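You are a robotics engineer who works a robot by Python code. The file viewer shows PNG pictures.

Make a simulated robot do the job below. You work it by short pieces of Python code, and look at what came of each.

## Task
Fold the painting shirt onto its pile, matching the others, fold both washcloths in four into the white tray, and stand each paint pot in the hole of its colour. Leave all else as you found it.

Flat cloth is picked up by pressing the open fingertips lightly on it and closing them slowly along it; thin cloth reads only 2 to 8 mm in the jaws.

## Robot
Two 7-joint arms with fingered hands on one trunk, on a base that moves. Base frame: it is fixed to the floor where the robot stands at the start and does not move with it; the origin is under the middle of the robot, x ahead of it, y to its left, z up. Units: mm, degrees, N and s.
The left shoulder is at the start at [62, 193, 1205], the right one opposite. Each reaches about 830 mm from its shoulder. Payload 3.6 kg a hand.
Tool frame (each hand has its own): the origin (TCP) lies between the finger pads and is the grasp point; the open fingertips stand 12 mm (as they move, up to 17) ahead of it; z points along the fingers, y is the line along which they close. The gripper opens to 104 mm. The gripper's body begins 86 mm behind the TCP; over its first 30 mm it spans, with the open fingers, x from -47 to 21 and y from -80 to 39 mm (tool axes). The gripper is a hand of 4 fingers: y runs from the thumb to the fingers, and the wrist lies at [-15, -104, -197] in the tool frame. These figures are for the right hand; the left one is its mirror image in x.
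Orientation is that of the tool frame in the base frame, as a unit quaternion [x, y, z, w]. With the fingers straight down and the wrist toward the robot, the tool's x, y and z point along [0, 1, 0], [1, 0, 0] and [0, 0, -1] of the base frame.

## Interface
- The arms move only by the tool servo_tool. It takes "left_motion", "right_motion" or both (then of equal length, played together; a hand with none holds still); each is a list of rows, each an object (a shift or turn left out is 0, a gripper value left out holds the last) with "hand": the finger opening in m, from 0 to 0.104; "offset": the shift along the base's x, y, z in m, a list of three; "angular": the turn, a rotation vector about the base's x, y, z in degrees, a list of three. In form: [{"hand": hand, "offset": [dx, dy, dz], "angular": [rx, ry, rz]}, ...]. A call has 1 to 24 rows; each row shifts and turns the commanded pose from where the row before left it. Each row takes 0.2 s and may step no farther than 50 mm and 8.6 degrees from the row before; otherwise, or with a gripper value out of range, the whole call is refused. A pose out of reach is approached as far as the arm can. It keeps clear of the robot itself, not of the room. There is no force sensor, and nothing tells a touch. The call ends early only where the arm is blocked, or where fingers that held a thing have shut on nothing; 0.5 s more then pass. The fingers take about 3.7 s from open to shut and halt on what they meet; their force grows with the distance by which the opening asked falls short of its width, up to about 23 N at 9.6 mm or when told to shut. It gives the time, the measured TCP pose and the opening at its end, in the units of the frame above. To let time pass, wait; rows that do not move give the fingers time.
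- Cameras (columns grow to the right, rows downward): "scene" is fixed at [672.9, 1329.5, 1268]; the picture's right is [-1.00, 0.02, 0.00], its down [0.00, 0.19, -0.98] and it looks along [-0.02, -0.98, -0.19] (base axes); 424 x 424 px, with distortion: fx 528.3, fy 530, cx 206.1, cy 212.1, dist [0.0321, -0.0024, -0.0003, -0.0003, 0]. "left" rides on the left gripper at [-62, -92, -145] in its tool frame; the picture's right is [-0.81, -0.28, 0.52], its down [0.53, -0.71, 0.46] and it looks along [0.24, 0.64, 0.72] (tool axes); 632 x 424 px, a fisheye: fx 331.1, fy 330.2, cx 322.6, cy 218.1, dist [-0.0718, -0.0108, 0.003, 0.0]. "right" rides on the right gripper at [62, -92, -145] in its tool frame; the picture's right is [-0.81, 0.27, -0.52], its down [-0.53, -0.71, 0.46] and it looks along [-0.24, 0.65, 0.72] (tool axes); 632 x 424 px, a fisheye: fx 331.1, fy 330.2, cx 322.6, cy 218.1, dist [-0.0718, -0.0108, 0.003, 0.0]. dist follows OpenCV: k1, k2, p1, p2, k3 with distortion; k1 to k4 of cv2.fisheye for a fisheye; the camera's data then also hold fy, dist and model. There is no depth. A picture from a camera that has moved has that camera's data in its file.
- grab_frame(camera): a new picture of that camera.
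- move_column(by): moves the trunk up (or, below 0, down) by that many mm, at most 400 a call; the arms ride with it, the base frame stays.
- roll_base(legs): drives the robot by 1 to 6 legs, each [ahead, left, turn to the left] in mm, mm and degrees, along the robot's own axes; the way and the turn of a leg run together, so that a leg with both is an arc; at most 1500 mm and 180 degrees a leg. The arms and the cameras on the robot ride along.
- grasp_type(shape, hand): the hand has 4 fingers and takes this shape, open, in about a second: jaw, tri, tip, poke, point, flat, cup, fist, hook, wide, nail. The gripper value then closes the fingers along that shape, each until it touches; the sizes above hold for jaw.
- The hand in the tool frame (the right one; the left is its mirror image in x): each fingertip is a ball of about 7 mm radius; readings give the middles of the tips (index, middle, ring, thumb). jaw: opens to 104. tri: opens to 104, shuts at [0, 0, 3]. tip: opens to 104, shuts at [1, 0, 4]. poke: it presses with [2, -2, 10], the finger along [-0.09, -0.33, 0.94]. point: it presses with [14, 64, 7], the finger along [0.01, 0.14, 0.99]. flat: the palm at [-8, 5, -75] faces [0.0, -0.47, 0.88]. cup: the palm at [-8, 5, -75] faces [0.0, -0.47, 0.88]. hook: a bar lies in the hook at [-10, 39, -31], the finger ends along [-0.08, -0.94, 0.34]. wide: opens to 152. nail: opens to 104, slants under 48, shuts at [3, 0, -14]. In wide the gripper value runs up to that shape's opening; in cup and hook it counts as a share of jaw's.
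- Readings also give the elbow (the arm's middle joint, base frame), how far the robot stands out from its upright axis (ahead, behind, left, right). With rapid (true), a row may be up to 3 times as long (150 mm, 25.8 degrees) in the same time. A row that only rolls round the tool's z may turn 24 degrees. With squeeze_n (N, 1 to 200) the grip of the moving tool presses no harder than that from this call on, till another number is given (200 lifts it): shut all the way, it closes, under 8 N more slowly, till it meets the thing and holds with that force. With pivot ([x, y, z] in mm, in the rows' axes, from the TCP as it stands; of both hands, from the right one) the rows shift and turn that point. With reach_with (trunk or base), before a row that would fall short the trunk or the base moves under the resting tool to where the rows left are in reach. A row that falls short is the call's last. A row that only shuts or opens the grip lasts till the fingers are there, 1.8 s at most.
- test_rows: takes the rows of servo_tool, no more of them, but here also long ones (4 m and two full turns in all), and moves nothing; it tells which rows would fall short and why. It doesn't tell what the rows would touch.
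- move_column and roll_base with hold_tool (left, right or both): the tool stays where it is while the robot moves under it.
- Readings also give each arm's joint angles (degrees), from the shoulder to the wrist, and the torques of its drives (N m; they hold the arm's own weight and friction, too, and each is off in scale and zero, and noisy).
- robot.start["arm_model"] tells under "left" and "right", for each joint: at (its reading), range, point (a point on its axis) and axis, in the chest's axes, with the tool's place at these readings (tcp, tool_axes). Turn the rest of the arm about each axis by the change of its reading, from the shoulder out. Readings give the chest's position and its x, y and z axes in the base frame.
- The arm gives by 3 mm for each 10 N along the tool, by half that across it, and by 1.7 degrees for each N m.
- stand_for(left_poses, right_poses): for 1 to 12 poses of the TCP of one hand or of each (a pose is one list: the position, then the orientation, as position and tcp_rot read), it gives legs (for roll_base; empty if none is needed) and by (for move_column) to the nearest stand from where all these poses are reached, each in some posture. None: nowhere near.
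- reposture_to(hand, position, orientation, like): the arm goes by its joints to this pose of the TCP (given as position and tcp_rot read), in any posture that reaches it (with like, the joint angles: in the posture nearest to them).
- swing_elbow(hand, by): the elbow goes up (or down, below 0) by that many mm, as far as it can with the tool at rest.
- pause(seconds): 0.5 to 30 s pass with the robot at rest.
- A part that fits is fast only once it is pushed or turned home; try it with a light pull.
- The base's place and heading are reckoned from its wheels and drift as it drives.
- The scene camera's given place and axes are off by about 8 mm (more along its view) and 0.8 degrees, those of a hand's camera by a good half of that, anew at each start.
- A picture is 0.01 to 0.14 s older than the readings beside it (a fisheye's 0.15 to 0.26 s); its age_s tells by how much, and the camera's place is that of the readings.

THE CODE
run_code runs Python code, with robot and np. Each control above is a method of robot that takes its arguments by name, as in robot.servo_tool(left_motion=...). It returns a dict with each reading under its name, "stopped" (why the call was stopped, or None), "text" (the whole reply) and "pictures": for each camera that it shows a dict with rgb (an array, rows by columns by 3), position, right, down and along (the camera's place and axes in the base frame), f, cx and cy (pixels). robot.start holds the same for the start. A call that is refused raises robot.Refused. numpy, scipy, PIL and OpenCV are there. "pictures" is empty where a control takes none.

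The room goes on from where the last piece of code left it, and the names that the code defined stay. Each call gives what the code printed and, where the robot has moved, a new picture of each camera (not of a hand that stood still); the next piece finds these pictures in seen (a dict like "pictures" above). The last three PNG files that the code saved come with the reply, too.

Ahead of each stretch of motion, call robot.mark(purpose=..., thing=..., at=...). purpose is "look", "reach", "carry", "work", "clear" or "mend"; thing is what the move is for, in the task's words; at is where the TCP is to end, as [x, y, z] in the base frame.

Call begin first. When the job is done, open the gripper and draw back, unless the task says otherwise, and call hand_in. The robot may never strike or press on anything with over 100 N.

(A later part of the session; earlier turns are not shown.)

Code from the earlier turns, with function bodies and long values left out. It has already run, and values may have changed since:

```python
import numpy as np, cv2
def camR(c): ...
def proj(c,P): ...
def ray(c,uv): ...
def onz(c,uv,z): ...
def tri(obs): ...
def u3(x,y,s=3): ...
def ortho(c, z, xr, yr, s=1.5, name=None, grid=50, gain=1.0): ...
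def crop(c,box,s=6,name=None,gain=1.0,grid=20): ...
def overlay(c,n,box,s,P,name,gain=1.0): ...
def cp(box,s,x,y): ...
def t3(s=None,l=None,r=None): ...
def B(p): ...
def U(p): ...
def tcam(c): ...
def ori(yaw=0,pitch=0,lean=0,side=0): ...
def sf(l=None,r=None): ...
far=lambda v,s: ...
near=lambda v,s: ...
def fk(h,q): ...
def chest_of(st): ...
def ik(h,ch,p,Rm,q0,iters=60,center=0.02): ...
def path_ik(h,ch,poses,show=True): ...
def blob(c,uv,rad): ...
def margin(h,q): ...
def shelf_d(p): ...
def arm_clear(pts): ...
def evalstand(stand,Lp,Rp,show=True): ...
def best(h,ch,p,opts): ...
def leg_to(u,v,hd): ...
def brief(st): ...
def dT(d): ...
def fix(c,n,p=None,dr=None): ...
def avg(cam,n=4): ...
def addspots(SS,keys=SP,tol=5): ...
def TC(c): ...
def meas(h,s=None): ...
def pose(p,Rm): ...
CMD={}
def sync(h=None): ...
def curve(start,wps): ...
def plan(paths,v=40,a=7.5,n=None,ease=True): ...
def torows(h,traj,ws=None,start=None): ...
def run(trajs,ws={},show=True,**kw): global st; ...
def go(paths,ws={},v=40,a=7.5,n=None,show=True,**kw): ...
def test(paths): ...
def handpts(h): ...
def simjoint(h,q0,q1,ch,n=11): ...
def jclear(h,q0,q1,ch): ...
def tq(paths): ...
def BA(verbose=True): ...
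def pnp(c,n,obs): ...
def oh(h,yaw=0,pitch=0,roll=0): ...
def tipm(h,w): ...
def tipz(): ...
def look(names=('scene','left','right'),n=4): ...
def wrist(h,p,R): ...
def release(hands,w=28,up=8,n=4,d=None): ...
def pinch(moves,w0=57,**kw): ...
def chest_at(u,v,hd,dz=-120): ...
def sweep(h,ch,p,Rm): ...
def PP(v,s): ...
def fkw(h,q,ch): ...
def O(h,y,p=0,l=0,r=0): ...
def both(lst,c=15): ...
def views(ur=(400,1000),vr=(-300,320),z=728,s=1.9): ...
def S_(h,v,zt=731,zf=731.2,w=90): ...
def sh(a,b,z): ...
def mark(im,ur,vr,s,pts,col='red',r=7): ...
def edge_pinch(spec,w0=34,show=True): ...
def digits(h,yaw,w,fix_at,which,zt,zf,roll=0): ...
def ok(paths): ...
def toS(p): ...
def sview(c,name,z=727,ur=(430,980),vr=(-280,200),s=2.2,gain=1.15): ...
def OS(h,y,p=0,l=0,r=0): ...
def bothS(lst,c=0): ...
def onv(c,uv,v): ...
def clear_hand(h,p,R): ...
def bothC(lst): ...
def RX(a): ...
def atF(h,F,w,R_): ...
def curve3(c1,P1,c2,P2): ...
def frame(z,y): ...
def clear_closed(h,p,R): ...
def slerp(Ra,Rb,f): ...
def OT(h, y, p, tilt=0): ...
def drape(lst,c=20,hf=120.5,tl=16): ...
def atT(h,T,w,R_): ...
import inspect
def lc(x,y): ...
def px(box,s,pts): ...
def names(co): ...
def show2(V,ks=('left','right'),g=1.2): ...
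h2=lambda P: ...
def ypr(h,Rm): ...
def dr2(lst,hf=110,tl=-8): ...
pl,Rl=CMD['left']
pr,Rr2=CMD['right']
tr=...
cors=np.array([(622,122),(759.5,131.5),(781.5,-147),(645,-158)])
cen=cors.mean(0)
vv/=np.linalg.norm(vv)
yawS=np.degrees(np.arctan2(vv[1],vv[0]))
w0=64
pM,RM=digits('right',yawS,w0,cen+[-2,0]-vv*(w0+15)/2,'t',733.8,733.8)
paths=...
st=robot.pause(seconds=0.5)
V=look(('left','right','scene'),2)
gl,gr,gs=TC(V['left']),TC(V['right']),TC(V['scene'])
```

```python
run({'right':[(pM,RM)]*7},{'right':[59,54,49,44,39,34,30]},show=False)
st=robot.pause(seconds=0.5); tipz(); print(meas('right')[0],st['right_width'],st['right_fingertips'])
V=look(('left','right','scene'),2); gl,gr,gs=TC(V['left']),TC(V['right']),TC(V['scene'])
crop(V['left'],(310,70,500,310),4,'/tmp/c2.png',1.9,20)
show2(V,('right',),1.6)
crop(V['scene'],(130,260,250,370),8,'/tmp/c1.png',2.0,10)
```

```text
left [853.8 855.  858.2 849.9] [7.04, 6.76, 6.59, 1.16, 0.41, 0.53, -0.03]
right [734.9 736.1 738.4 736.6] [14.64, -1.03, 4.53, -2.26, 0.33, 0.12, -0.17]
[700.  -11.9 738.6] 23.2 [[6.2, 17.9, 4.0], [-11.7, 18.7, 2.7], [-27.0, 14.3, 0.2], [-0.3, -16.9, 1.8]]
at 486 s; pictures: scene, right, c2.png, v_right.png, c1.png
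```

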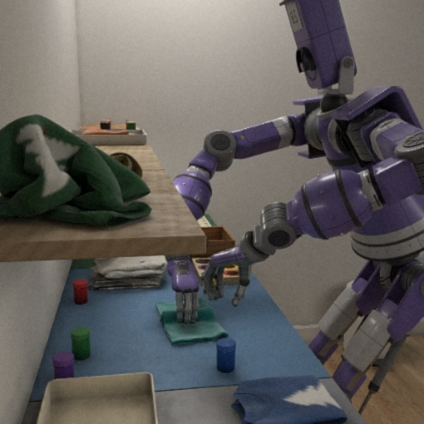

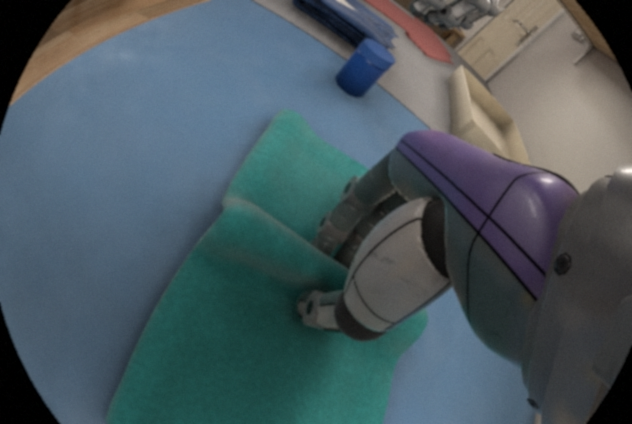

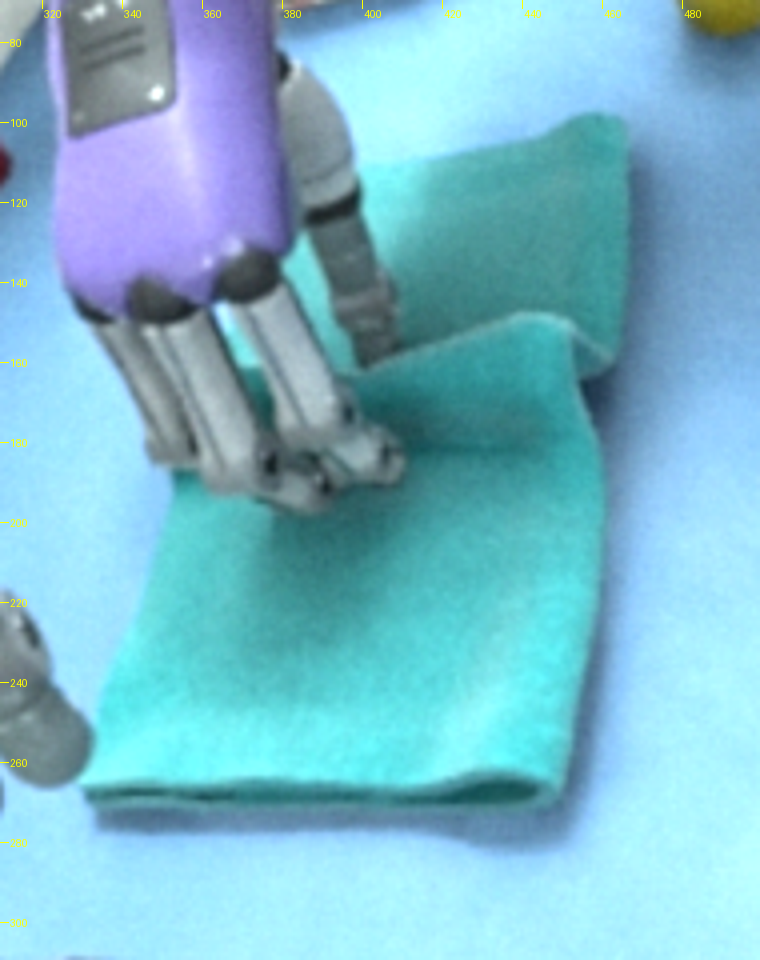

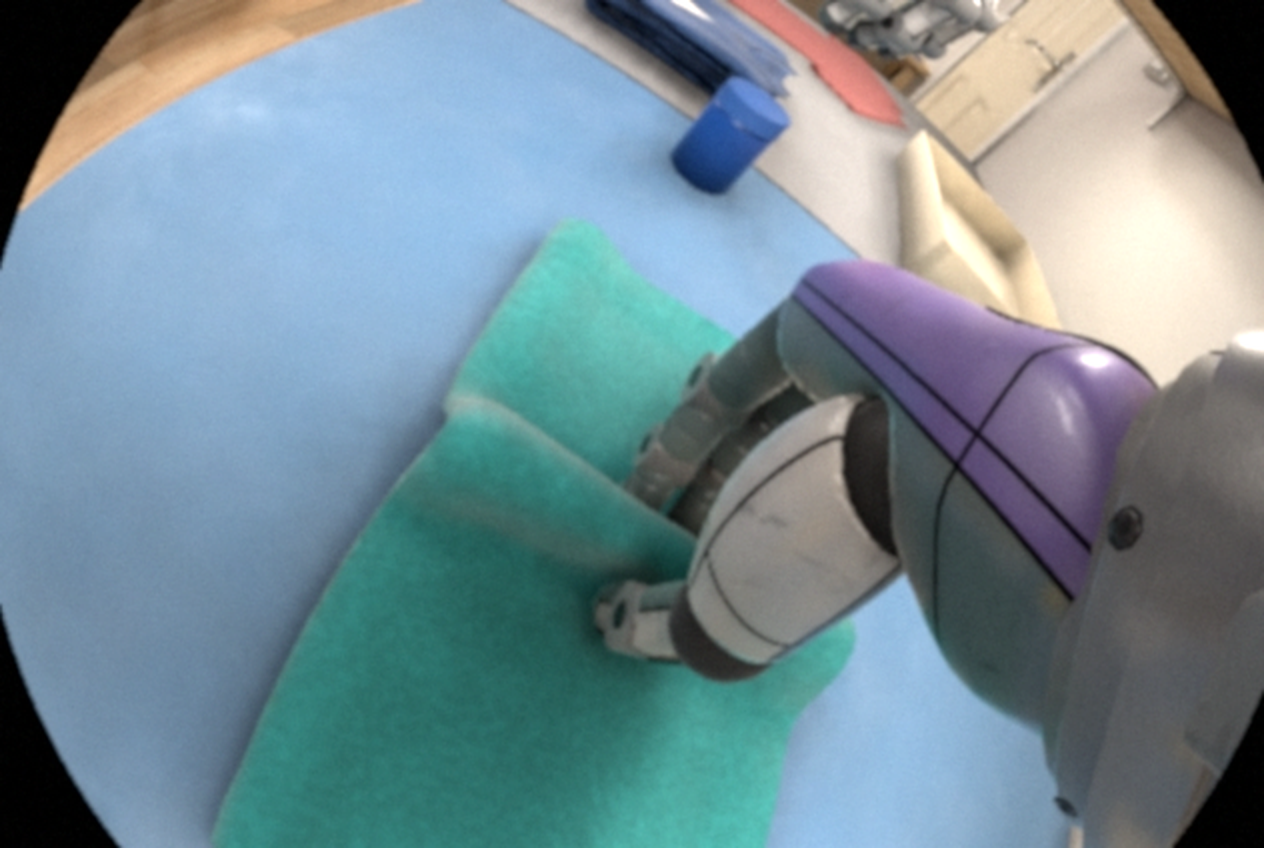

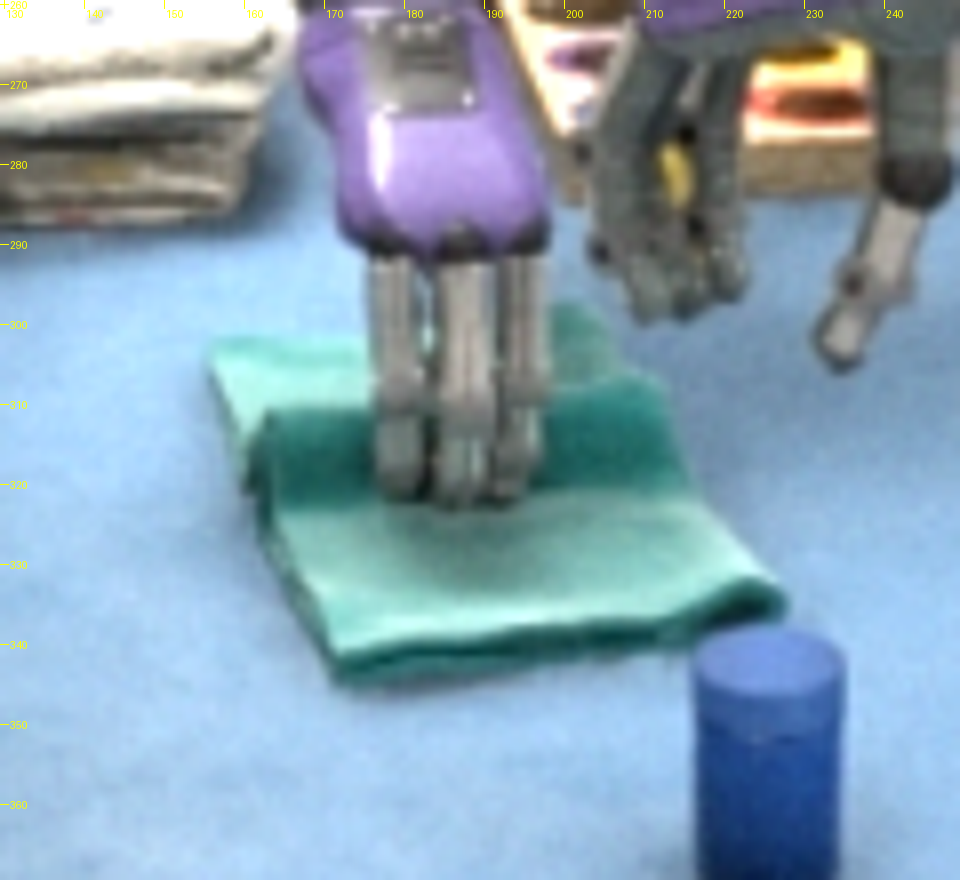

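```python
run({'right':[(pM,RM)]*5},{'right':[18,12,0,0,0]},show=False)
print(st['right_width'],st['right_fingertips'])
robot.mark(purpose='work',thing='teal washcloth',at=[float(x) for x in B(pM+[0,0,160])])
go({'right':[(pM+[0,0,50],RM)]},v=10,show=False)
st=robot.pause(seconds=0.5); print(meas('right')[0],st['right_width'],st['right_fingertips'])
V=look(('left','right','scene'),1); gl,gr,gs=TC(V['left']),TC(V['right']),TC(V['scene'])
crop(V['left'],(310,50,500,290),4,'/tmp/c2.png',1.9,20)
show2(V,('right',),1.6)
crop(V['scene'],(130,250,250,360),8,'/tmp/c1.png',2.0,10)
```

```text
14.8 [[6.5, 14.1, 2.5], [-10.5, 14.0, 3.1], [-27.2, 10.9, -0.1], [0.0, -8.7, 0.9]]
[700.3 -12.4 788.6] 14.8 [[6.5, 14.1, 2.5], [-10.7, 13.0, 3.3], [-27.2, 10.9, -0.1], [0.0, -8.7, 0.9]]
at 490 s; pictures: scene, right, c2.png, v_right.png, c1.png
```

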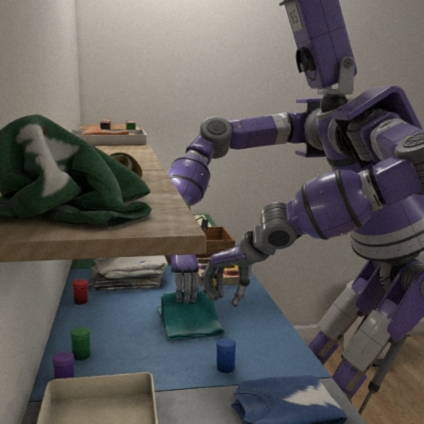

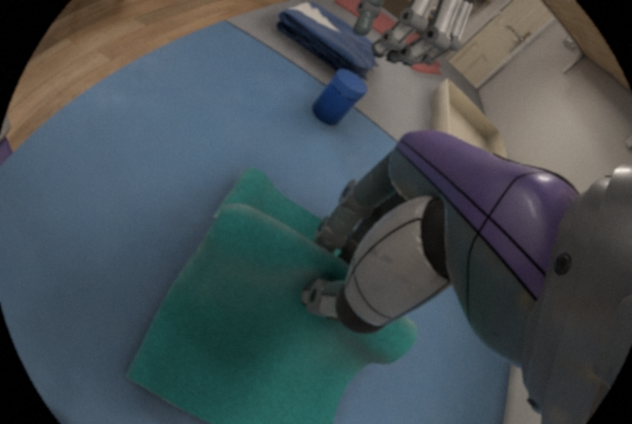

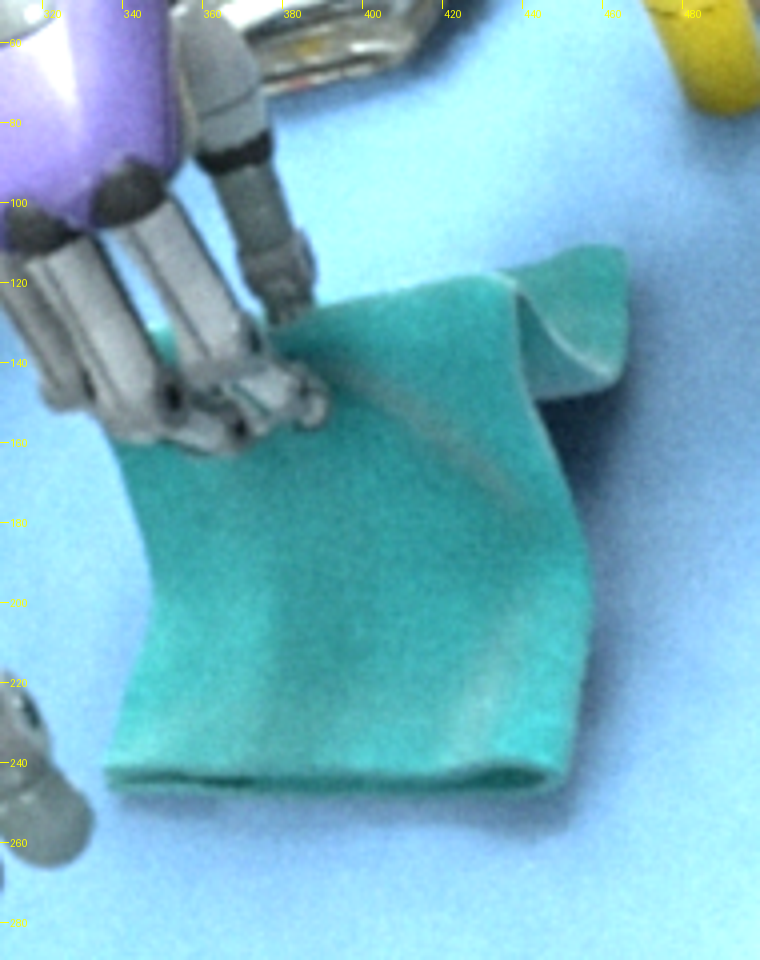

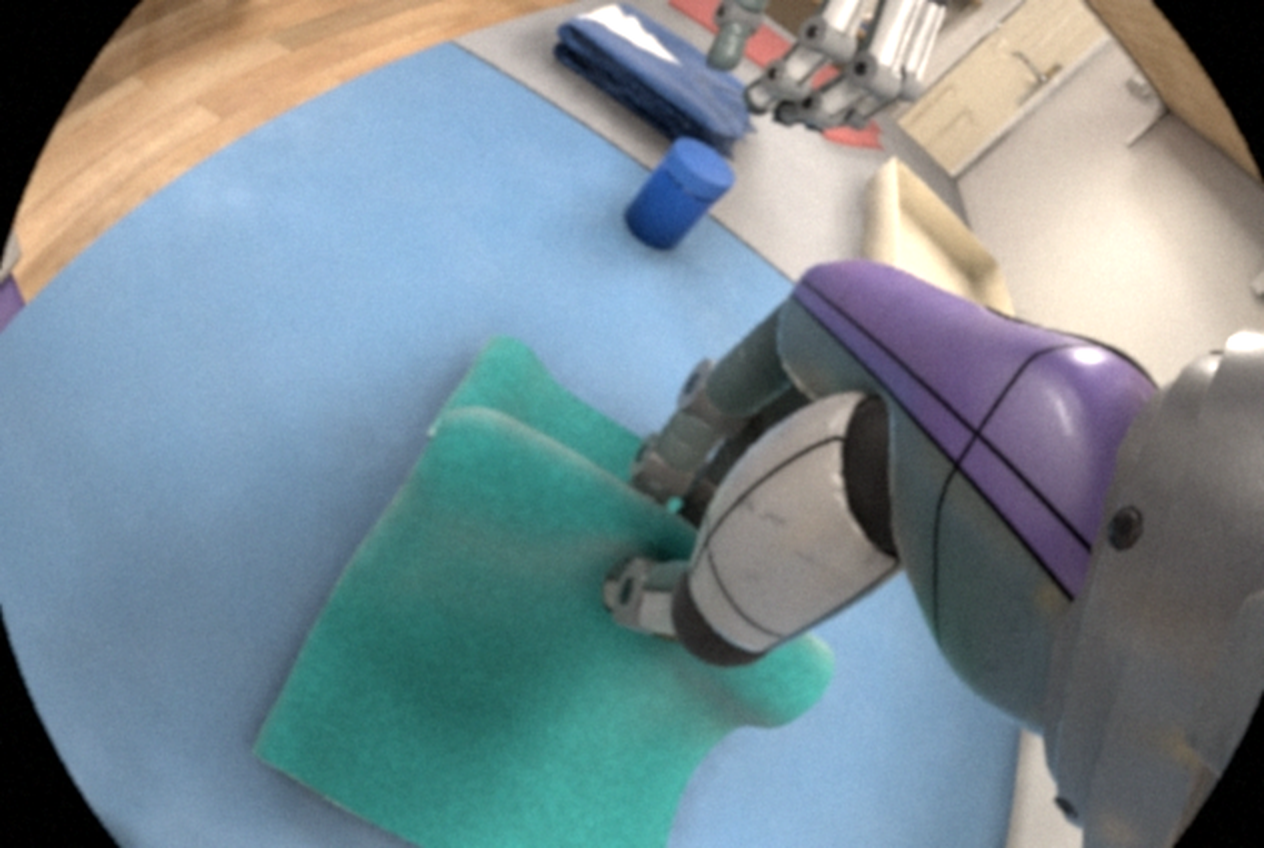

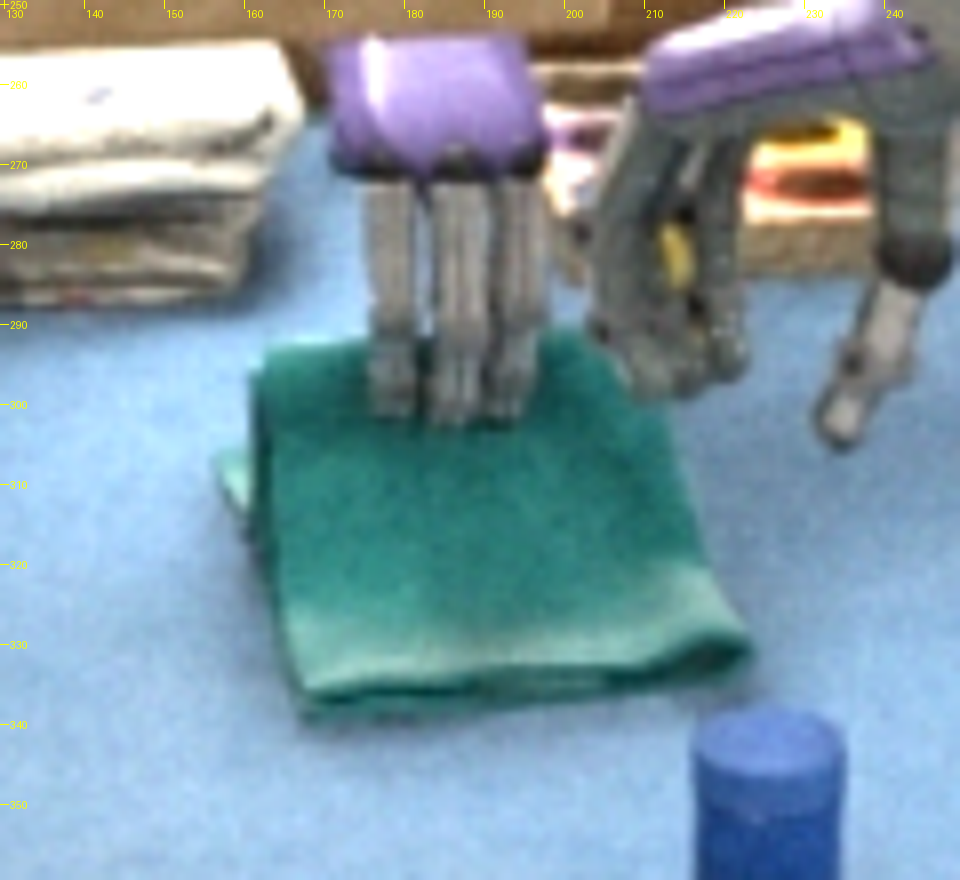

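```python
path=[((697,-16,870),O('right',92,1)),((668,-75,960),O('right',64,5)),((660,-165,1075),O('right',38,12)),((670,-255,1215),O('right',17,16)),((722,-322,1312),O('right',3,16))]
print([round(clear_closed('right',p,r)) for p,r in path]); evalstand((213,-128,0,-10),[],path)
ok({'right':path})
robot.mark(purpose='carry',thing='teal washcloth',at=[float(x) for x in B((945,-329,1200))])
go({'right':path[:1]},v=14,show=False)
go({'right':path[1:]},v=32,a=6,show=True)
st=robot.pause(seconds=0.7)
V=look(('right','scene'),2); gr,gs=TC(V['right']),TC(V['scene'])
show2(V,('right',),1.3)
crop(V['scene'],(110,40,210,150),9,'/tmp/c1.png',1.8,10)
```

```text
[149, 78, 65, 95, 161]
   right (697, -16, 870) m 38 [101.  15. -92.  80.  97. -49. -35.] elb [ 575. -372. 1113.] ez 962..1238 shelf 93
   right (668, -75, 960) m 30 [ 129.   30. -115.  114.   71.  -30.   33.] elb [ 556. -451. 1250.] ez 935..1367 shelf 154
   right (660, -165, 1075) m 10 [ 159.   44. -127.  134.   59.  -36.   72.] elb [ 464. -519. 1349.] ez 978..1392 shelf 245
   right (670, -255, 1215) m 14 [152.  60. -91. 130.  80. -72.  59.] elb [ 424. -575. 1303.] ez 1145..1334 shelf 341
   right (722, -322, 1312) m 23 [144.  53. -70. 107.  78. -92.  50.] elb [ 458. -552. 1304.] ez 1233..1351 shelf 356
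Traceback (most recent call last):
  File "code225", line 3, in <module>
    ok({'right':path})
    ~~^^^^^^^^^^^^^^^^
  File "code74", line 12, in ok
    if r!=['every row is in reach']: raise RuntimeError(str(r))
                                     ^^^^^^^^^^^^^^^^^^^^^^^^^^
RuntimeError: ['right hand would fall short: row 3 (row 3: joint 1, 3 at its end (1 is at the shoulder); short by 42.0 mm and 8.0 degrees; another posture of the arm ']
at 490 s; pictures: scene
```

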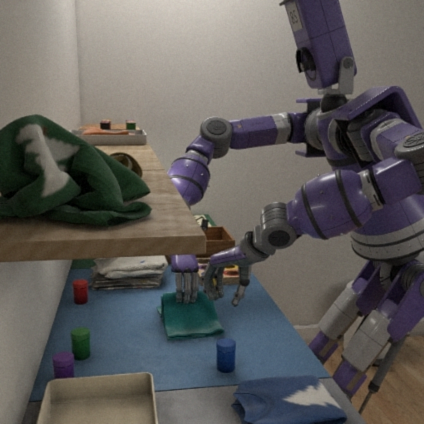

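```python
cands={
'a':[((697,-16,870),O('right',92,1)),((678,-45,960),O('right',62,6)),((680,-90,1075),O('right',36,12)),((680,-190,1230),O('right',18,16)),((722,-322,1312),O('right',3,16))],
'b':[((697,-16,870),O('right',92,1)),((680,-40,960),O('right',66,4)),((675,-70,1075),O('right',50,8)),((675,-150,1220),O('right',35,12)),((695,-260,1300),O('right',14,15)),((722,-322,1312),O('right',3,16))],
'c':[((697,-16,870),O('right',92,1)),((680,-80,960),O('right',70,6)),((675,-170,1075),O('right',58,12)),((675,-250,1215),O('right',38,16)),((722,-322,1312),O('right',3,16))],
'd':[((697,-16,870),O('right',92,1)),((690,-70,960),O('right',60,3)),((695,-140,1075),O('right',32,5)),((690,-240,1215),O('right',16,10)),((722,-322,1312),O('right',3,16))]}
for k,pth in cands.items(): print(k,tq({'right':pth}),[round(clear_closed('right',p,r)) for p,r in pth])
print(st['right_joint angles'],U(st['right_elbow']))
```

```text
a ['every row is in reach'] [149, 71, 46, 98, 161]
b ['right hand would fall short: row 3 (row 3: joint 1, 3 at its end (1 is at the shoulder); short by 28.0 mm and 4.0 degrees; another posture of the arm '] [149, 69, 47, 87, 154, 161]
c ['right hand would fall short: row 4, 5 (row 4: joint 6, 7 at its end (1 is at the shoulder); short by 152.0 mm and 19.0 degrees; another posture of the'] [149, 70, 49, 84, 161]
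d ['right hand would fall short: row 3 (row 3: joint 1, 3 at its end (1 is at the shoulder); short by 38.0 mm and 8.0 degrees; another posture of the arm '] [149, 63, 29, 79, 161]
[114.6, -0.2, -134.1, 66.5, -18.9, 26.5, 103.3] [ 588.2 -300.  1164.1]
at 490 s; pictures: scene
```

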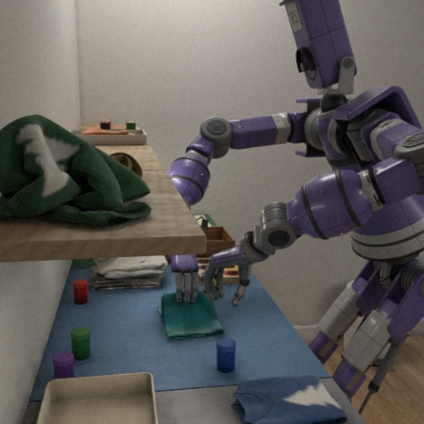

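```python
def tfine(paths,n=24):
    tr=plan(paths,n=n)
    o=robot.test_rows(**{h+'_motion':torows(h,t) for h,t in tr.items()})
    return [l[:400] for l in o['text'].split('\n') if 'fingertips' not in l]
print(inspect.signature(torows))
cands['e']=[((697,-16,870),O('right',88,1)),((682,-40,960),O('right',48,6)),((685,-85,1075),O('right',18,16)),((680,-190,1230),O('right',10,18)),((722,-322,1312),O('right',3,16))]
for k in 'ae': print(k,tfine({'right':cands[k]}),tq({'right':cands[k]}))
```

```text
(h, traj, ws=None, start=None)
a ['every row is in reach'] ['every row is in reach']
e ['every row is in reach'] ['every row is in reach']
at 490 s; pictures: scene
```

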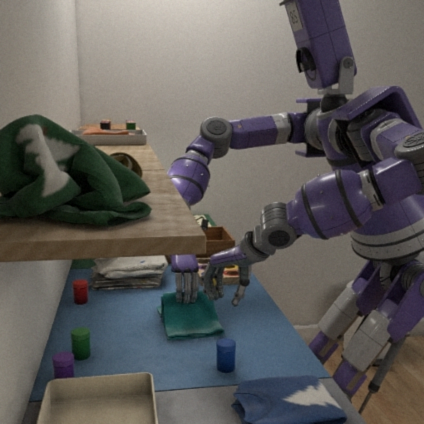

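```python
path=cands['e']
robot.mark(purpose='carry',thing='teal washcloth',at=[float(x) for x in B((945,-329,1200))])
go({'right':path[:2]},v=16,a=6,show=True)
print(tfine({'right':path[2:]}))
```

```text
right err [0.4 0.7 1.1] 0.5 deg
t 493.3 stopped None base [ 213. -129.] -0.1 chest [ 259. -129. 1201.]
left tcp [640.4 170.2 855.3] w 26.6 q [ 84.  86. -86. 111. 111. -25. -46.] elb [ 323.  373. 1166.] tq [6.91, 6.48, 6.58, 1.17]
     tips [[-5.6, 20.8, 4.5], [10.2, 21.0, 3.3], [28.3, 21.7, 0.2], [-0.1, -21.4, 2.6]]
right tcp [682.6 -40.1 961.1] w 14.8 q [ 156.   -1. -145.  113.   13.  -16.  134.] elb [ 531. -300. 1376.] tq [12.4, 2.32, 4.05, -3.57]
     tips [[6.0, 13.5, 2.9], [-10.6, 14.2, 3.3], [-27.2, 10.9, -0.1], [-2.4, -8.9, 1.2]]
NOTE ["right joints allow a turn about the tool's z of: [40.0, -360.0]"]
['every row is in reach']
at 494 s; pictures: scene, right
```

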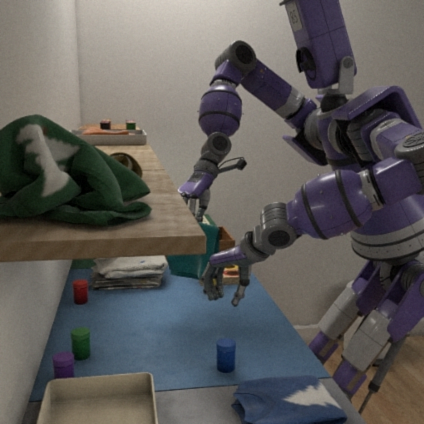

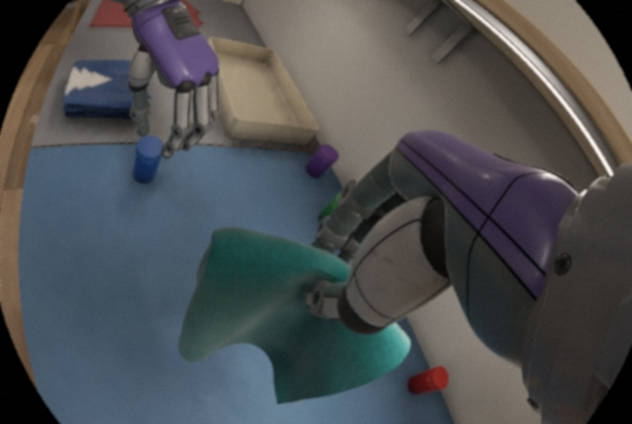

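```python
go({'right':path[2:]},v=30,a=6,show=True)
st=robot.pause(seconds=0.7)
V=look(('right','scene'),2); gr,gs=TC(V['right']),TC(V['scene'])
show2(V,('right',),1.3)
crop(V['scene'],(110,40,210,150),9,'/tmp/c1.png',1.8,10)
```

```text
right err [0.1 0.3 1. ] 0.2 deg
t 498.6 stopped None base [ 213. -129.] -0.1 chest [ 259. -128. 1202.]
left tcp [640.3 170.2 855.3] w 26.6 q [ 84.  86. -86. 111. 111. -25. -46.] elb [ 323.  373. 1167.] tq [7.21, 7.19, 6.6, 1.22]
     tips [[-5.6, 20.8, 4.5], [10.2, 21.0, 3.3], [28.3, 21.7, 0.2], [-0.1, -21.4, 2.6]]
right tcp [ 722.4 -322.4 1313. ] w 12.9 q [150.  53. -77. 107.  80. -88.  50.] elb [ 445. -555. 1316.] tq [10.52, -3.59, 6.38, -2.41]
     tips [[6.4, 11.8, 3.5], [-12.1, 13.5, 4.2], [-26.9, 9.0, 0.2], [-2.7, -8.6, 1.0]]
NOTE ["right joints allow a turn about the tool's z of: [80.0, -120.0]"]
at 500 s; pictures: scene, right, v_right.png, c1.png
```

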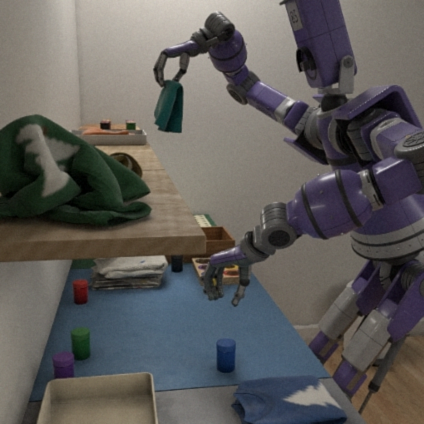

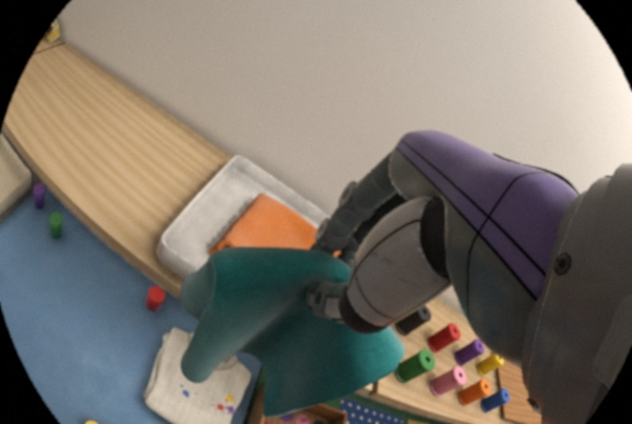

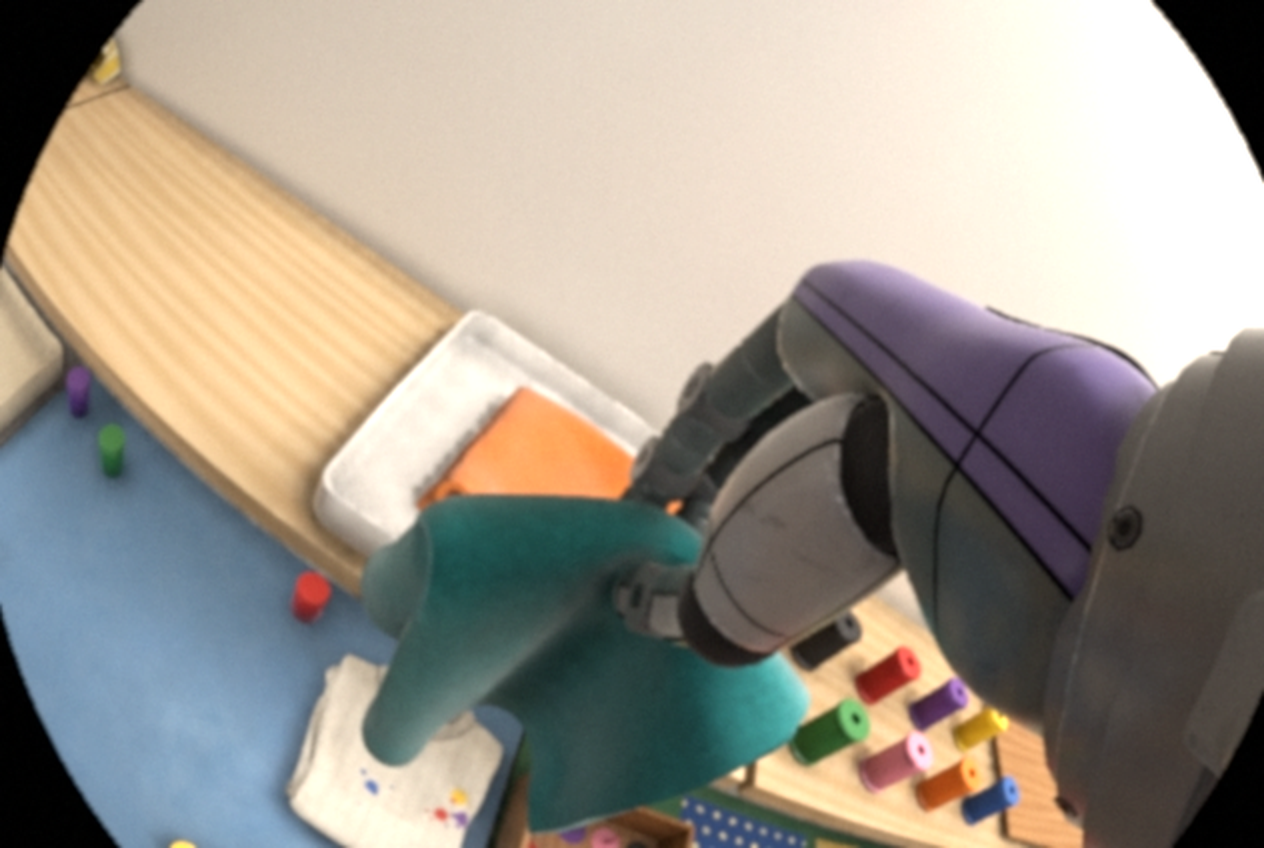

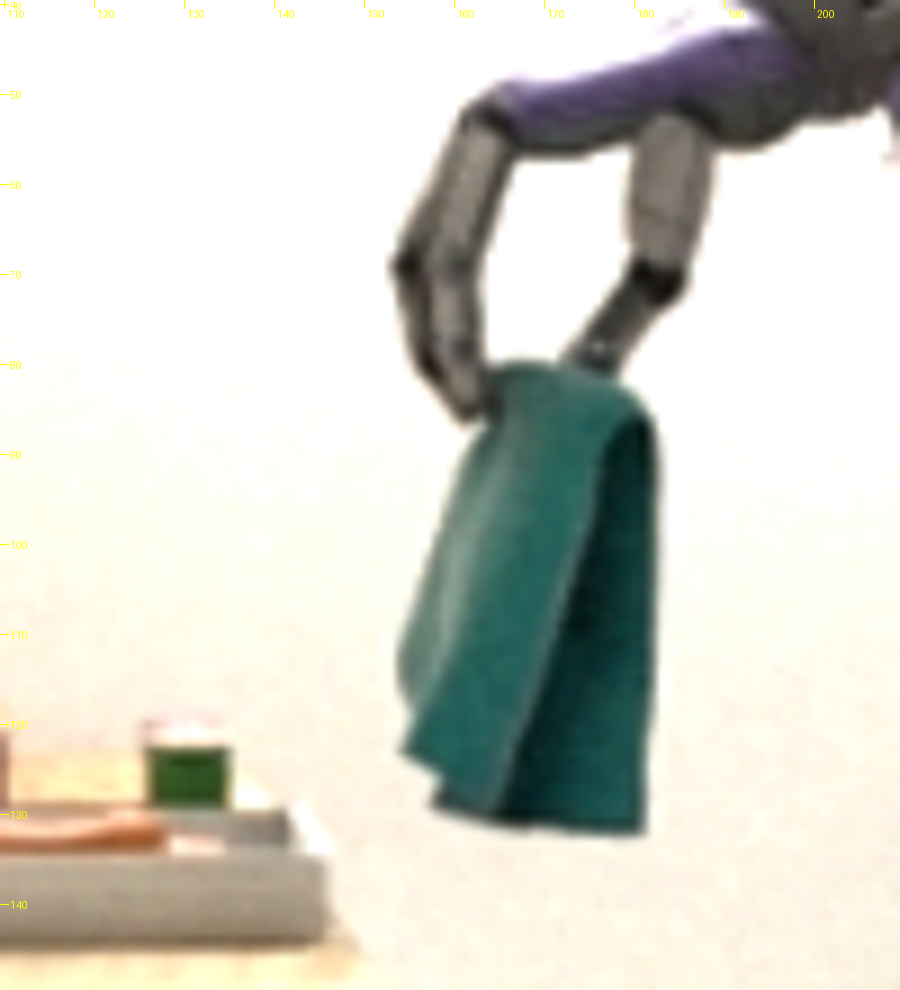

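```python
path=[((745,-326,1288),O('right',2,16)),((790,-328,1272),O('right',1,16)),((840,-328,1266),O('right',0,15)),((890,-328,1250),O('right',0,12)),((922,-328,1226),O('right',0,8))]
ok({'right':path}); go({'right':path},v=18,show=False)
st=robot.pause(seconds=0.5); print(st['right_width'],meas('right')[0])
V=look(('right','scene'),2); gr,gs=TC(V['right']),TC(V['scene'])
show2(V,('right',),1.3)
crop(V['scene'],(70,70,170,160),9,'/tmp/c1.png',1.8,10)
```

```text
12.9 [ 922.  -326.1 1227.6]
at 504 s; pictures: scene, right, v_right.png, c1.png
```

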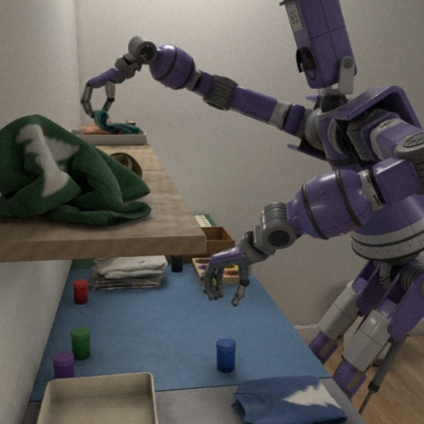

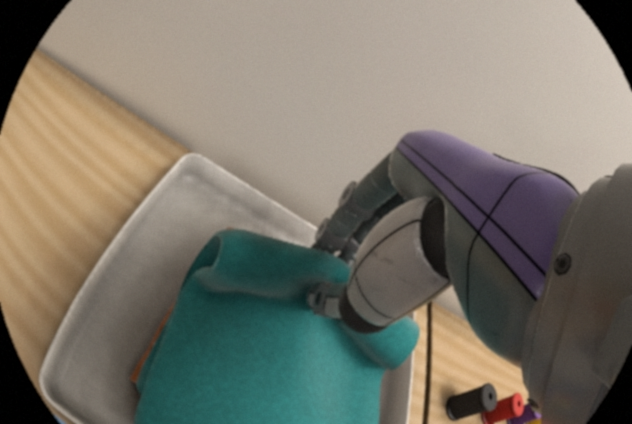

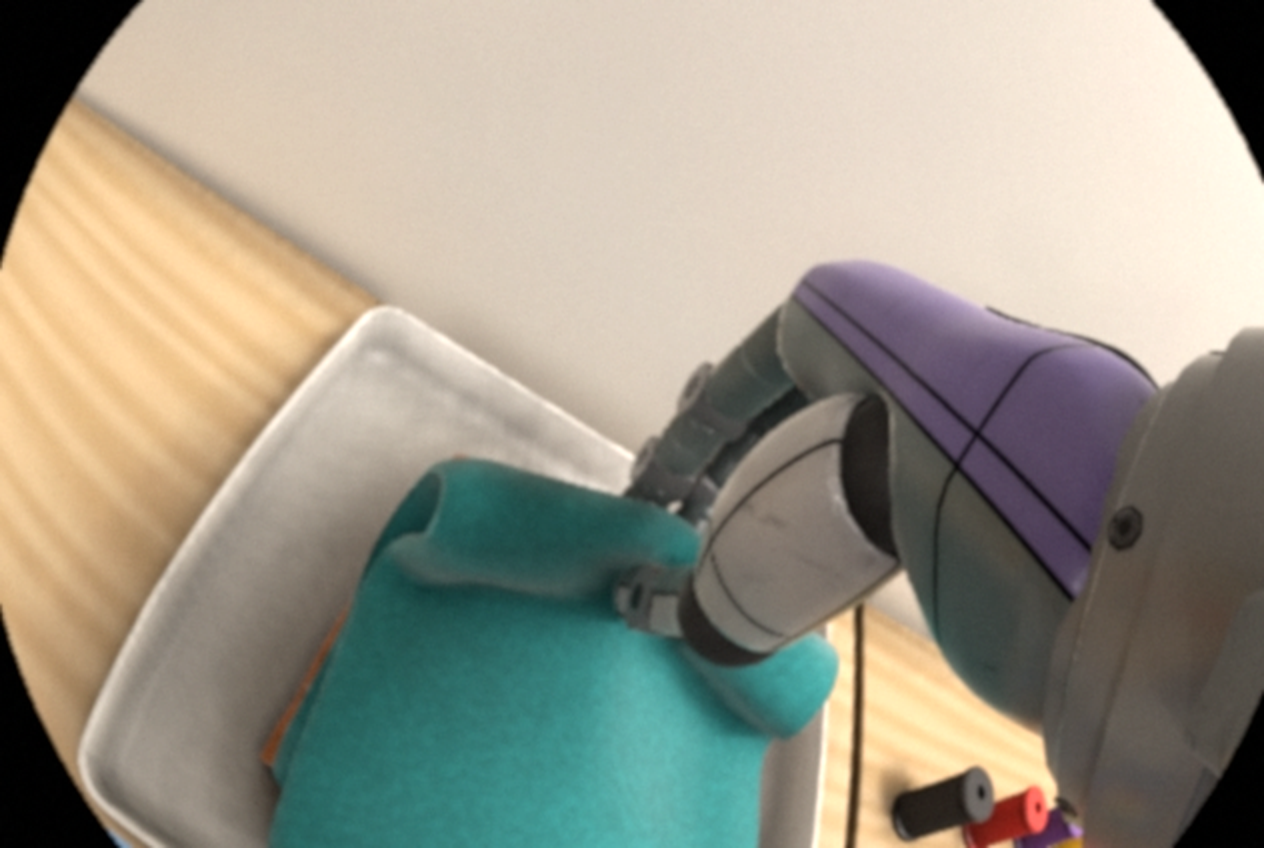

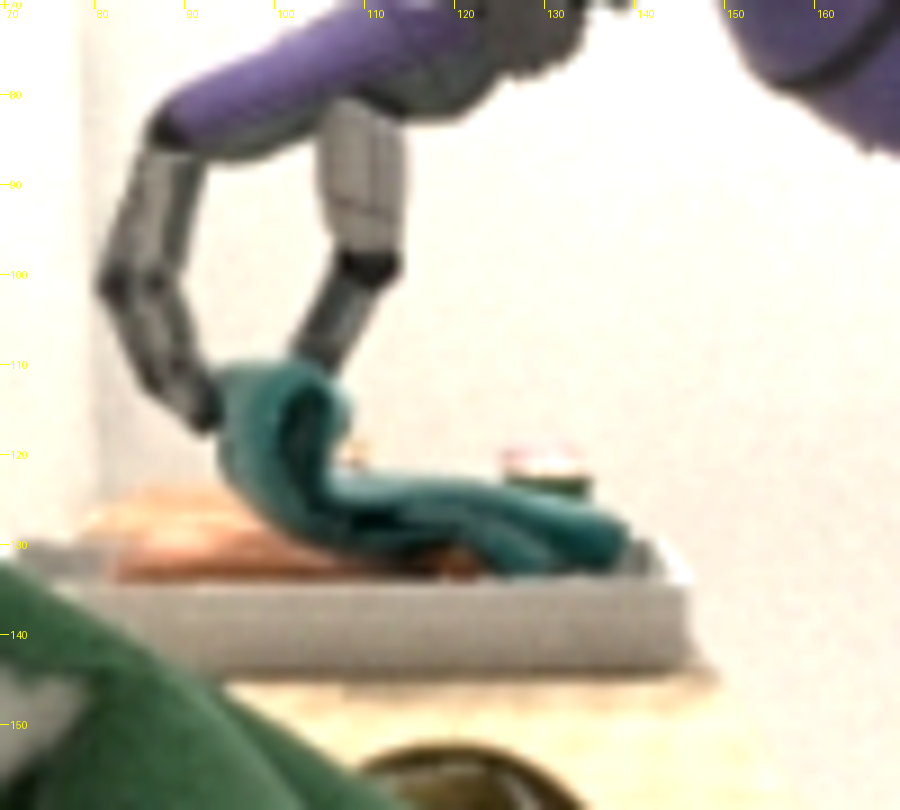

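```python
path=[((936,-328,1216),O('right',0,8)),((947,-328,1205),O('right',0,9))]
print(tq({'right':path+[((965,-328,1210),O('right',0,14))]}))
ok({'right':path}); go({'right':path},v=8,show=False)
st=robot.pause(seconds=0.5); print(st['right_width'],meas('right')[0],st['right_joint angles'])
V=look(('right','scene'),2); gr,gs=TC(V['right']),TC(V['scene'])
show2(V,('right',),1.3)
crop(V['scene'],(60,70,160,160),9,'/tmp/c1.png',1.8,10)
```

```text
['every row is in reach']
12.9 [ 946.8 -326.8 1206.6] [133.2, 25.2, -83.5, 48.7, 74.0, -68.6, 25.3]
at 508 s; pictures: scene, right, v_right.png, c1.png
```

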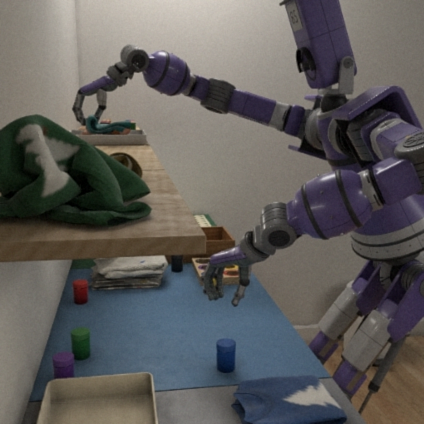

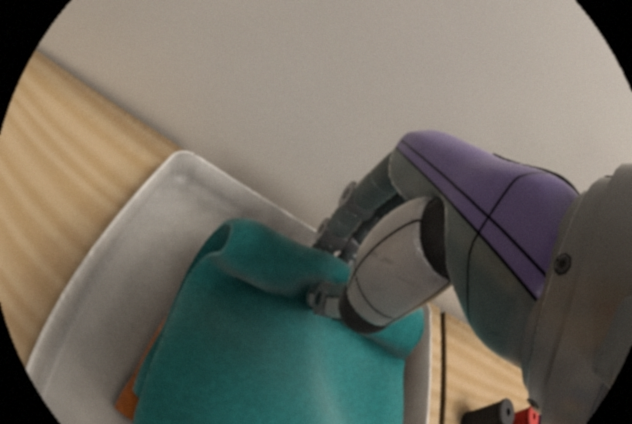

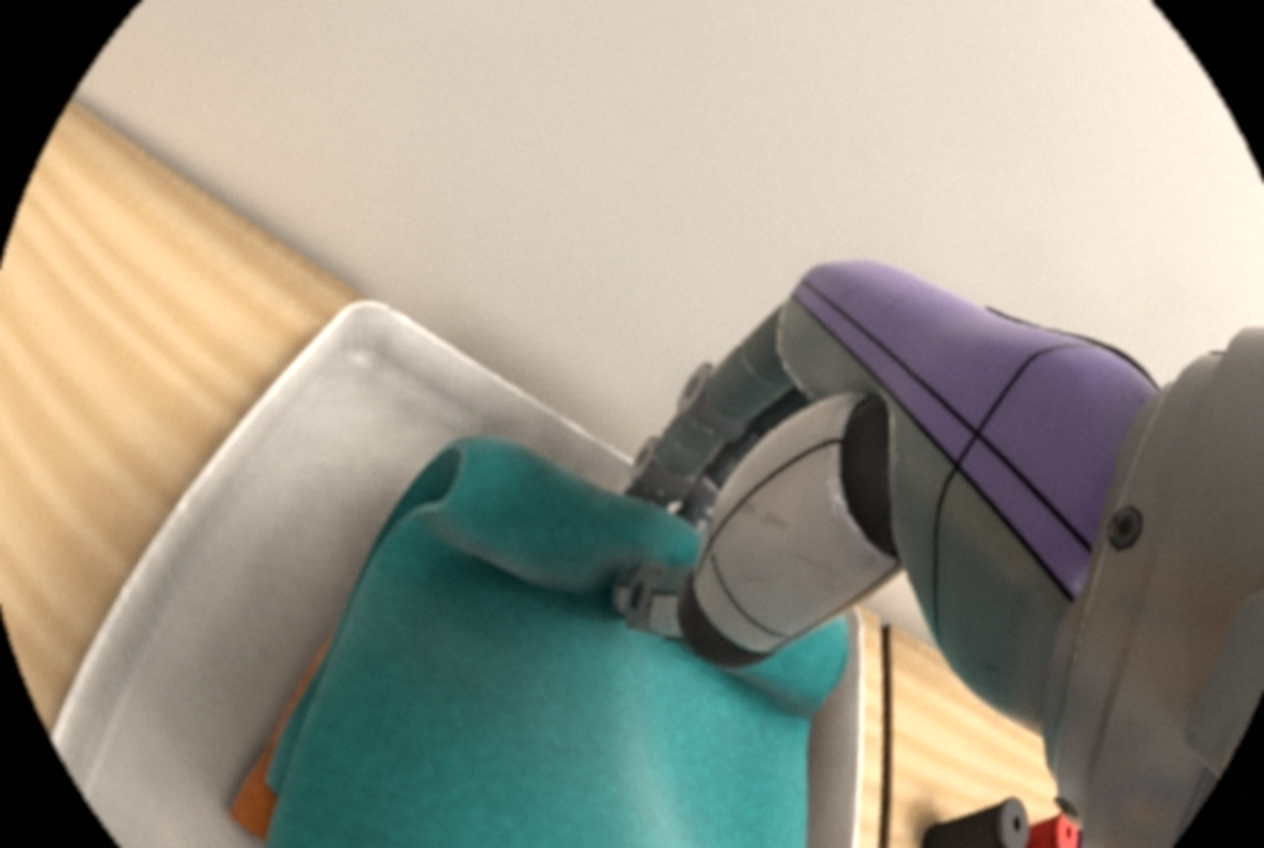

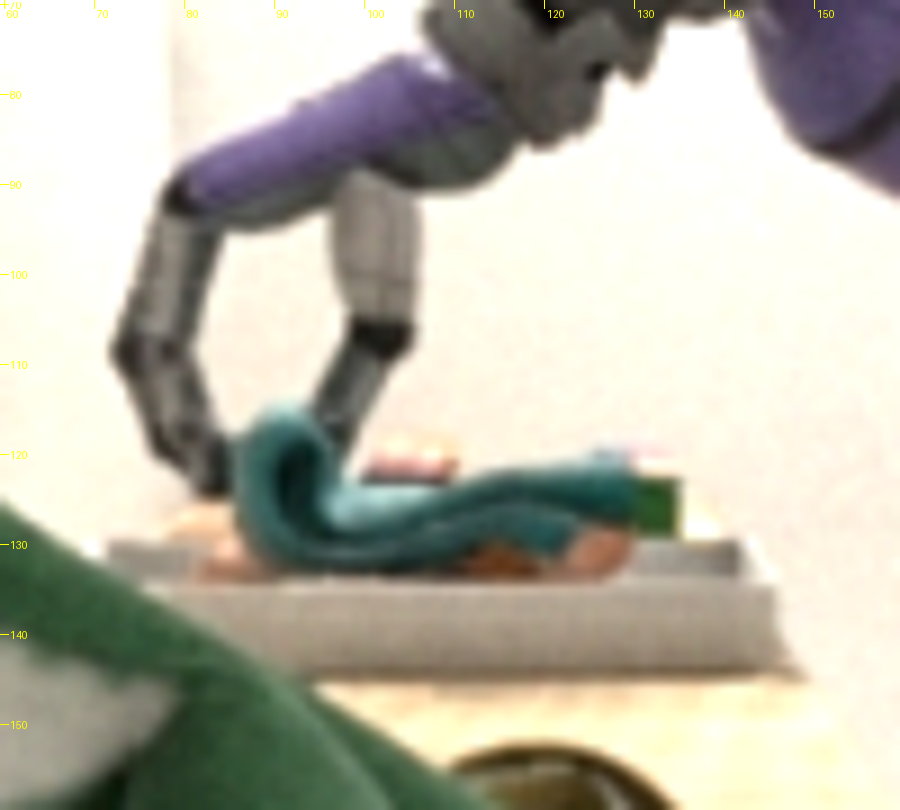

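```python
robot.mark(purpose='clear',thing='teal washcloth',at=[float(x) for x in B((900,-329,1270))])
p=CMD['right'][0].copy()
tr={'right':[(p+np.array(d),O('right',0,pt)) for d,pt in [((2,0,0),9),((6,0,1),10),((9,0,3),11),((13,0,5),13),((16,0,8),14),((16,0,16),16),((10,0,32),18)]]}
run(tr,{'right':[12,22,30,30,30,30,30]},show=False)
st=robot.pause(seconds=0.5); print(st['right_width'],meas('right')[0],st['right_joint angles'])
V=look(('right','scene'),2); gr,gs=TC(V['right']),TC(V['scene'])
show2(V,('right',),1.3)
crop(V['scene'],(60,70,160,160),9,'/tmp/c1.png',1.8,10)
```

```text
30.4 [ 957.8 -326.5 1238.1] [135.0, 28.4, -85.4, 55.2, 70.2, -61.9, 30.6]
at 510 s; pictures: scene, right, v_right.png, c1.png
```

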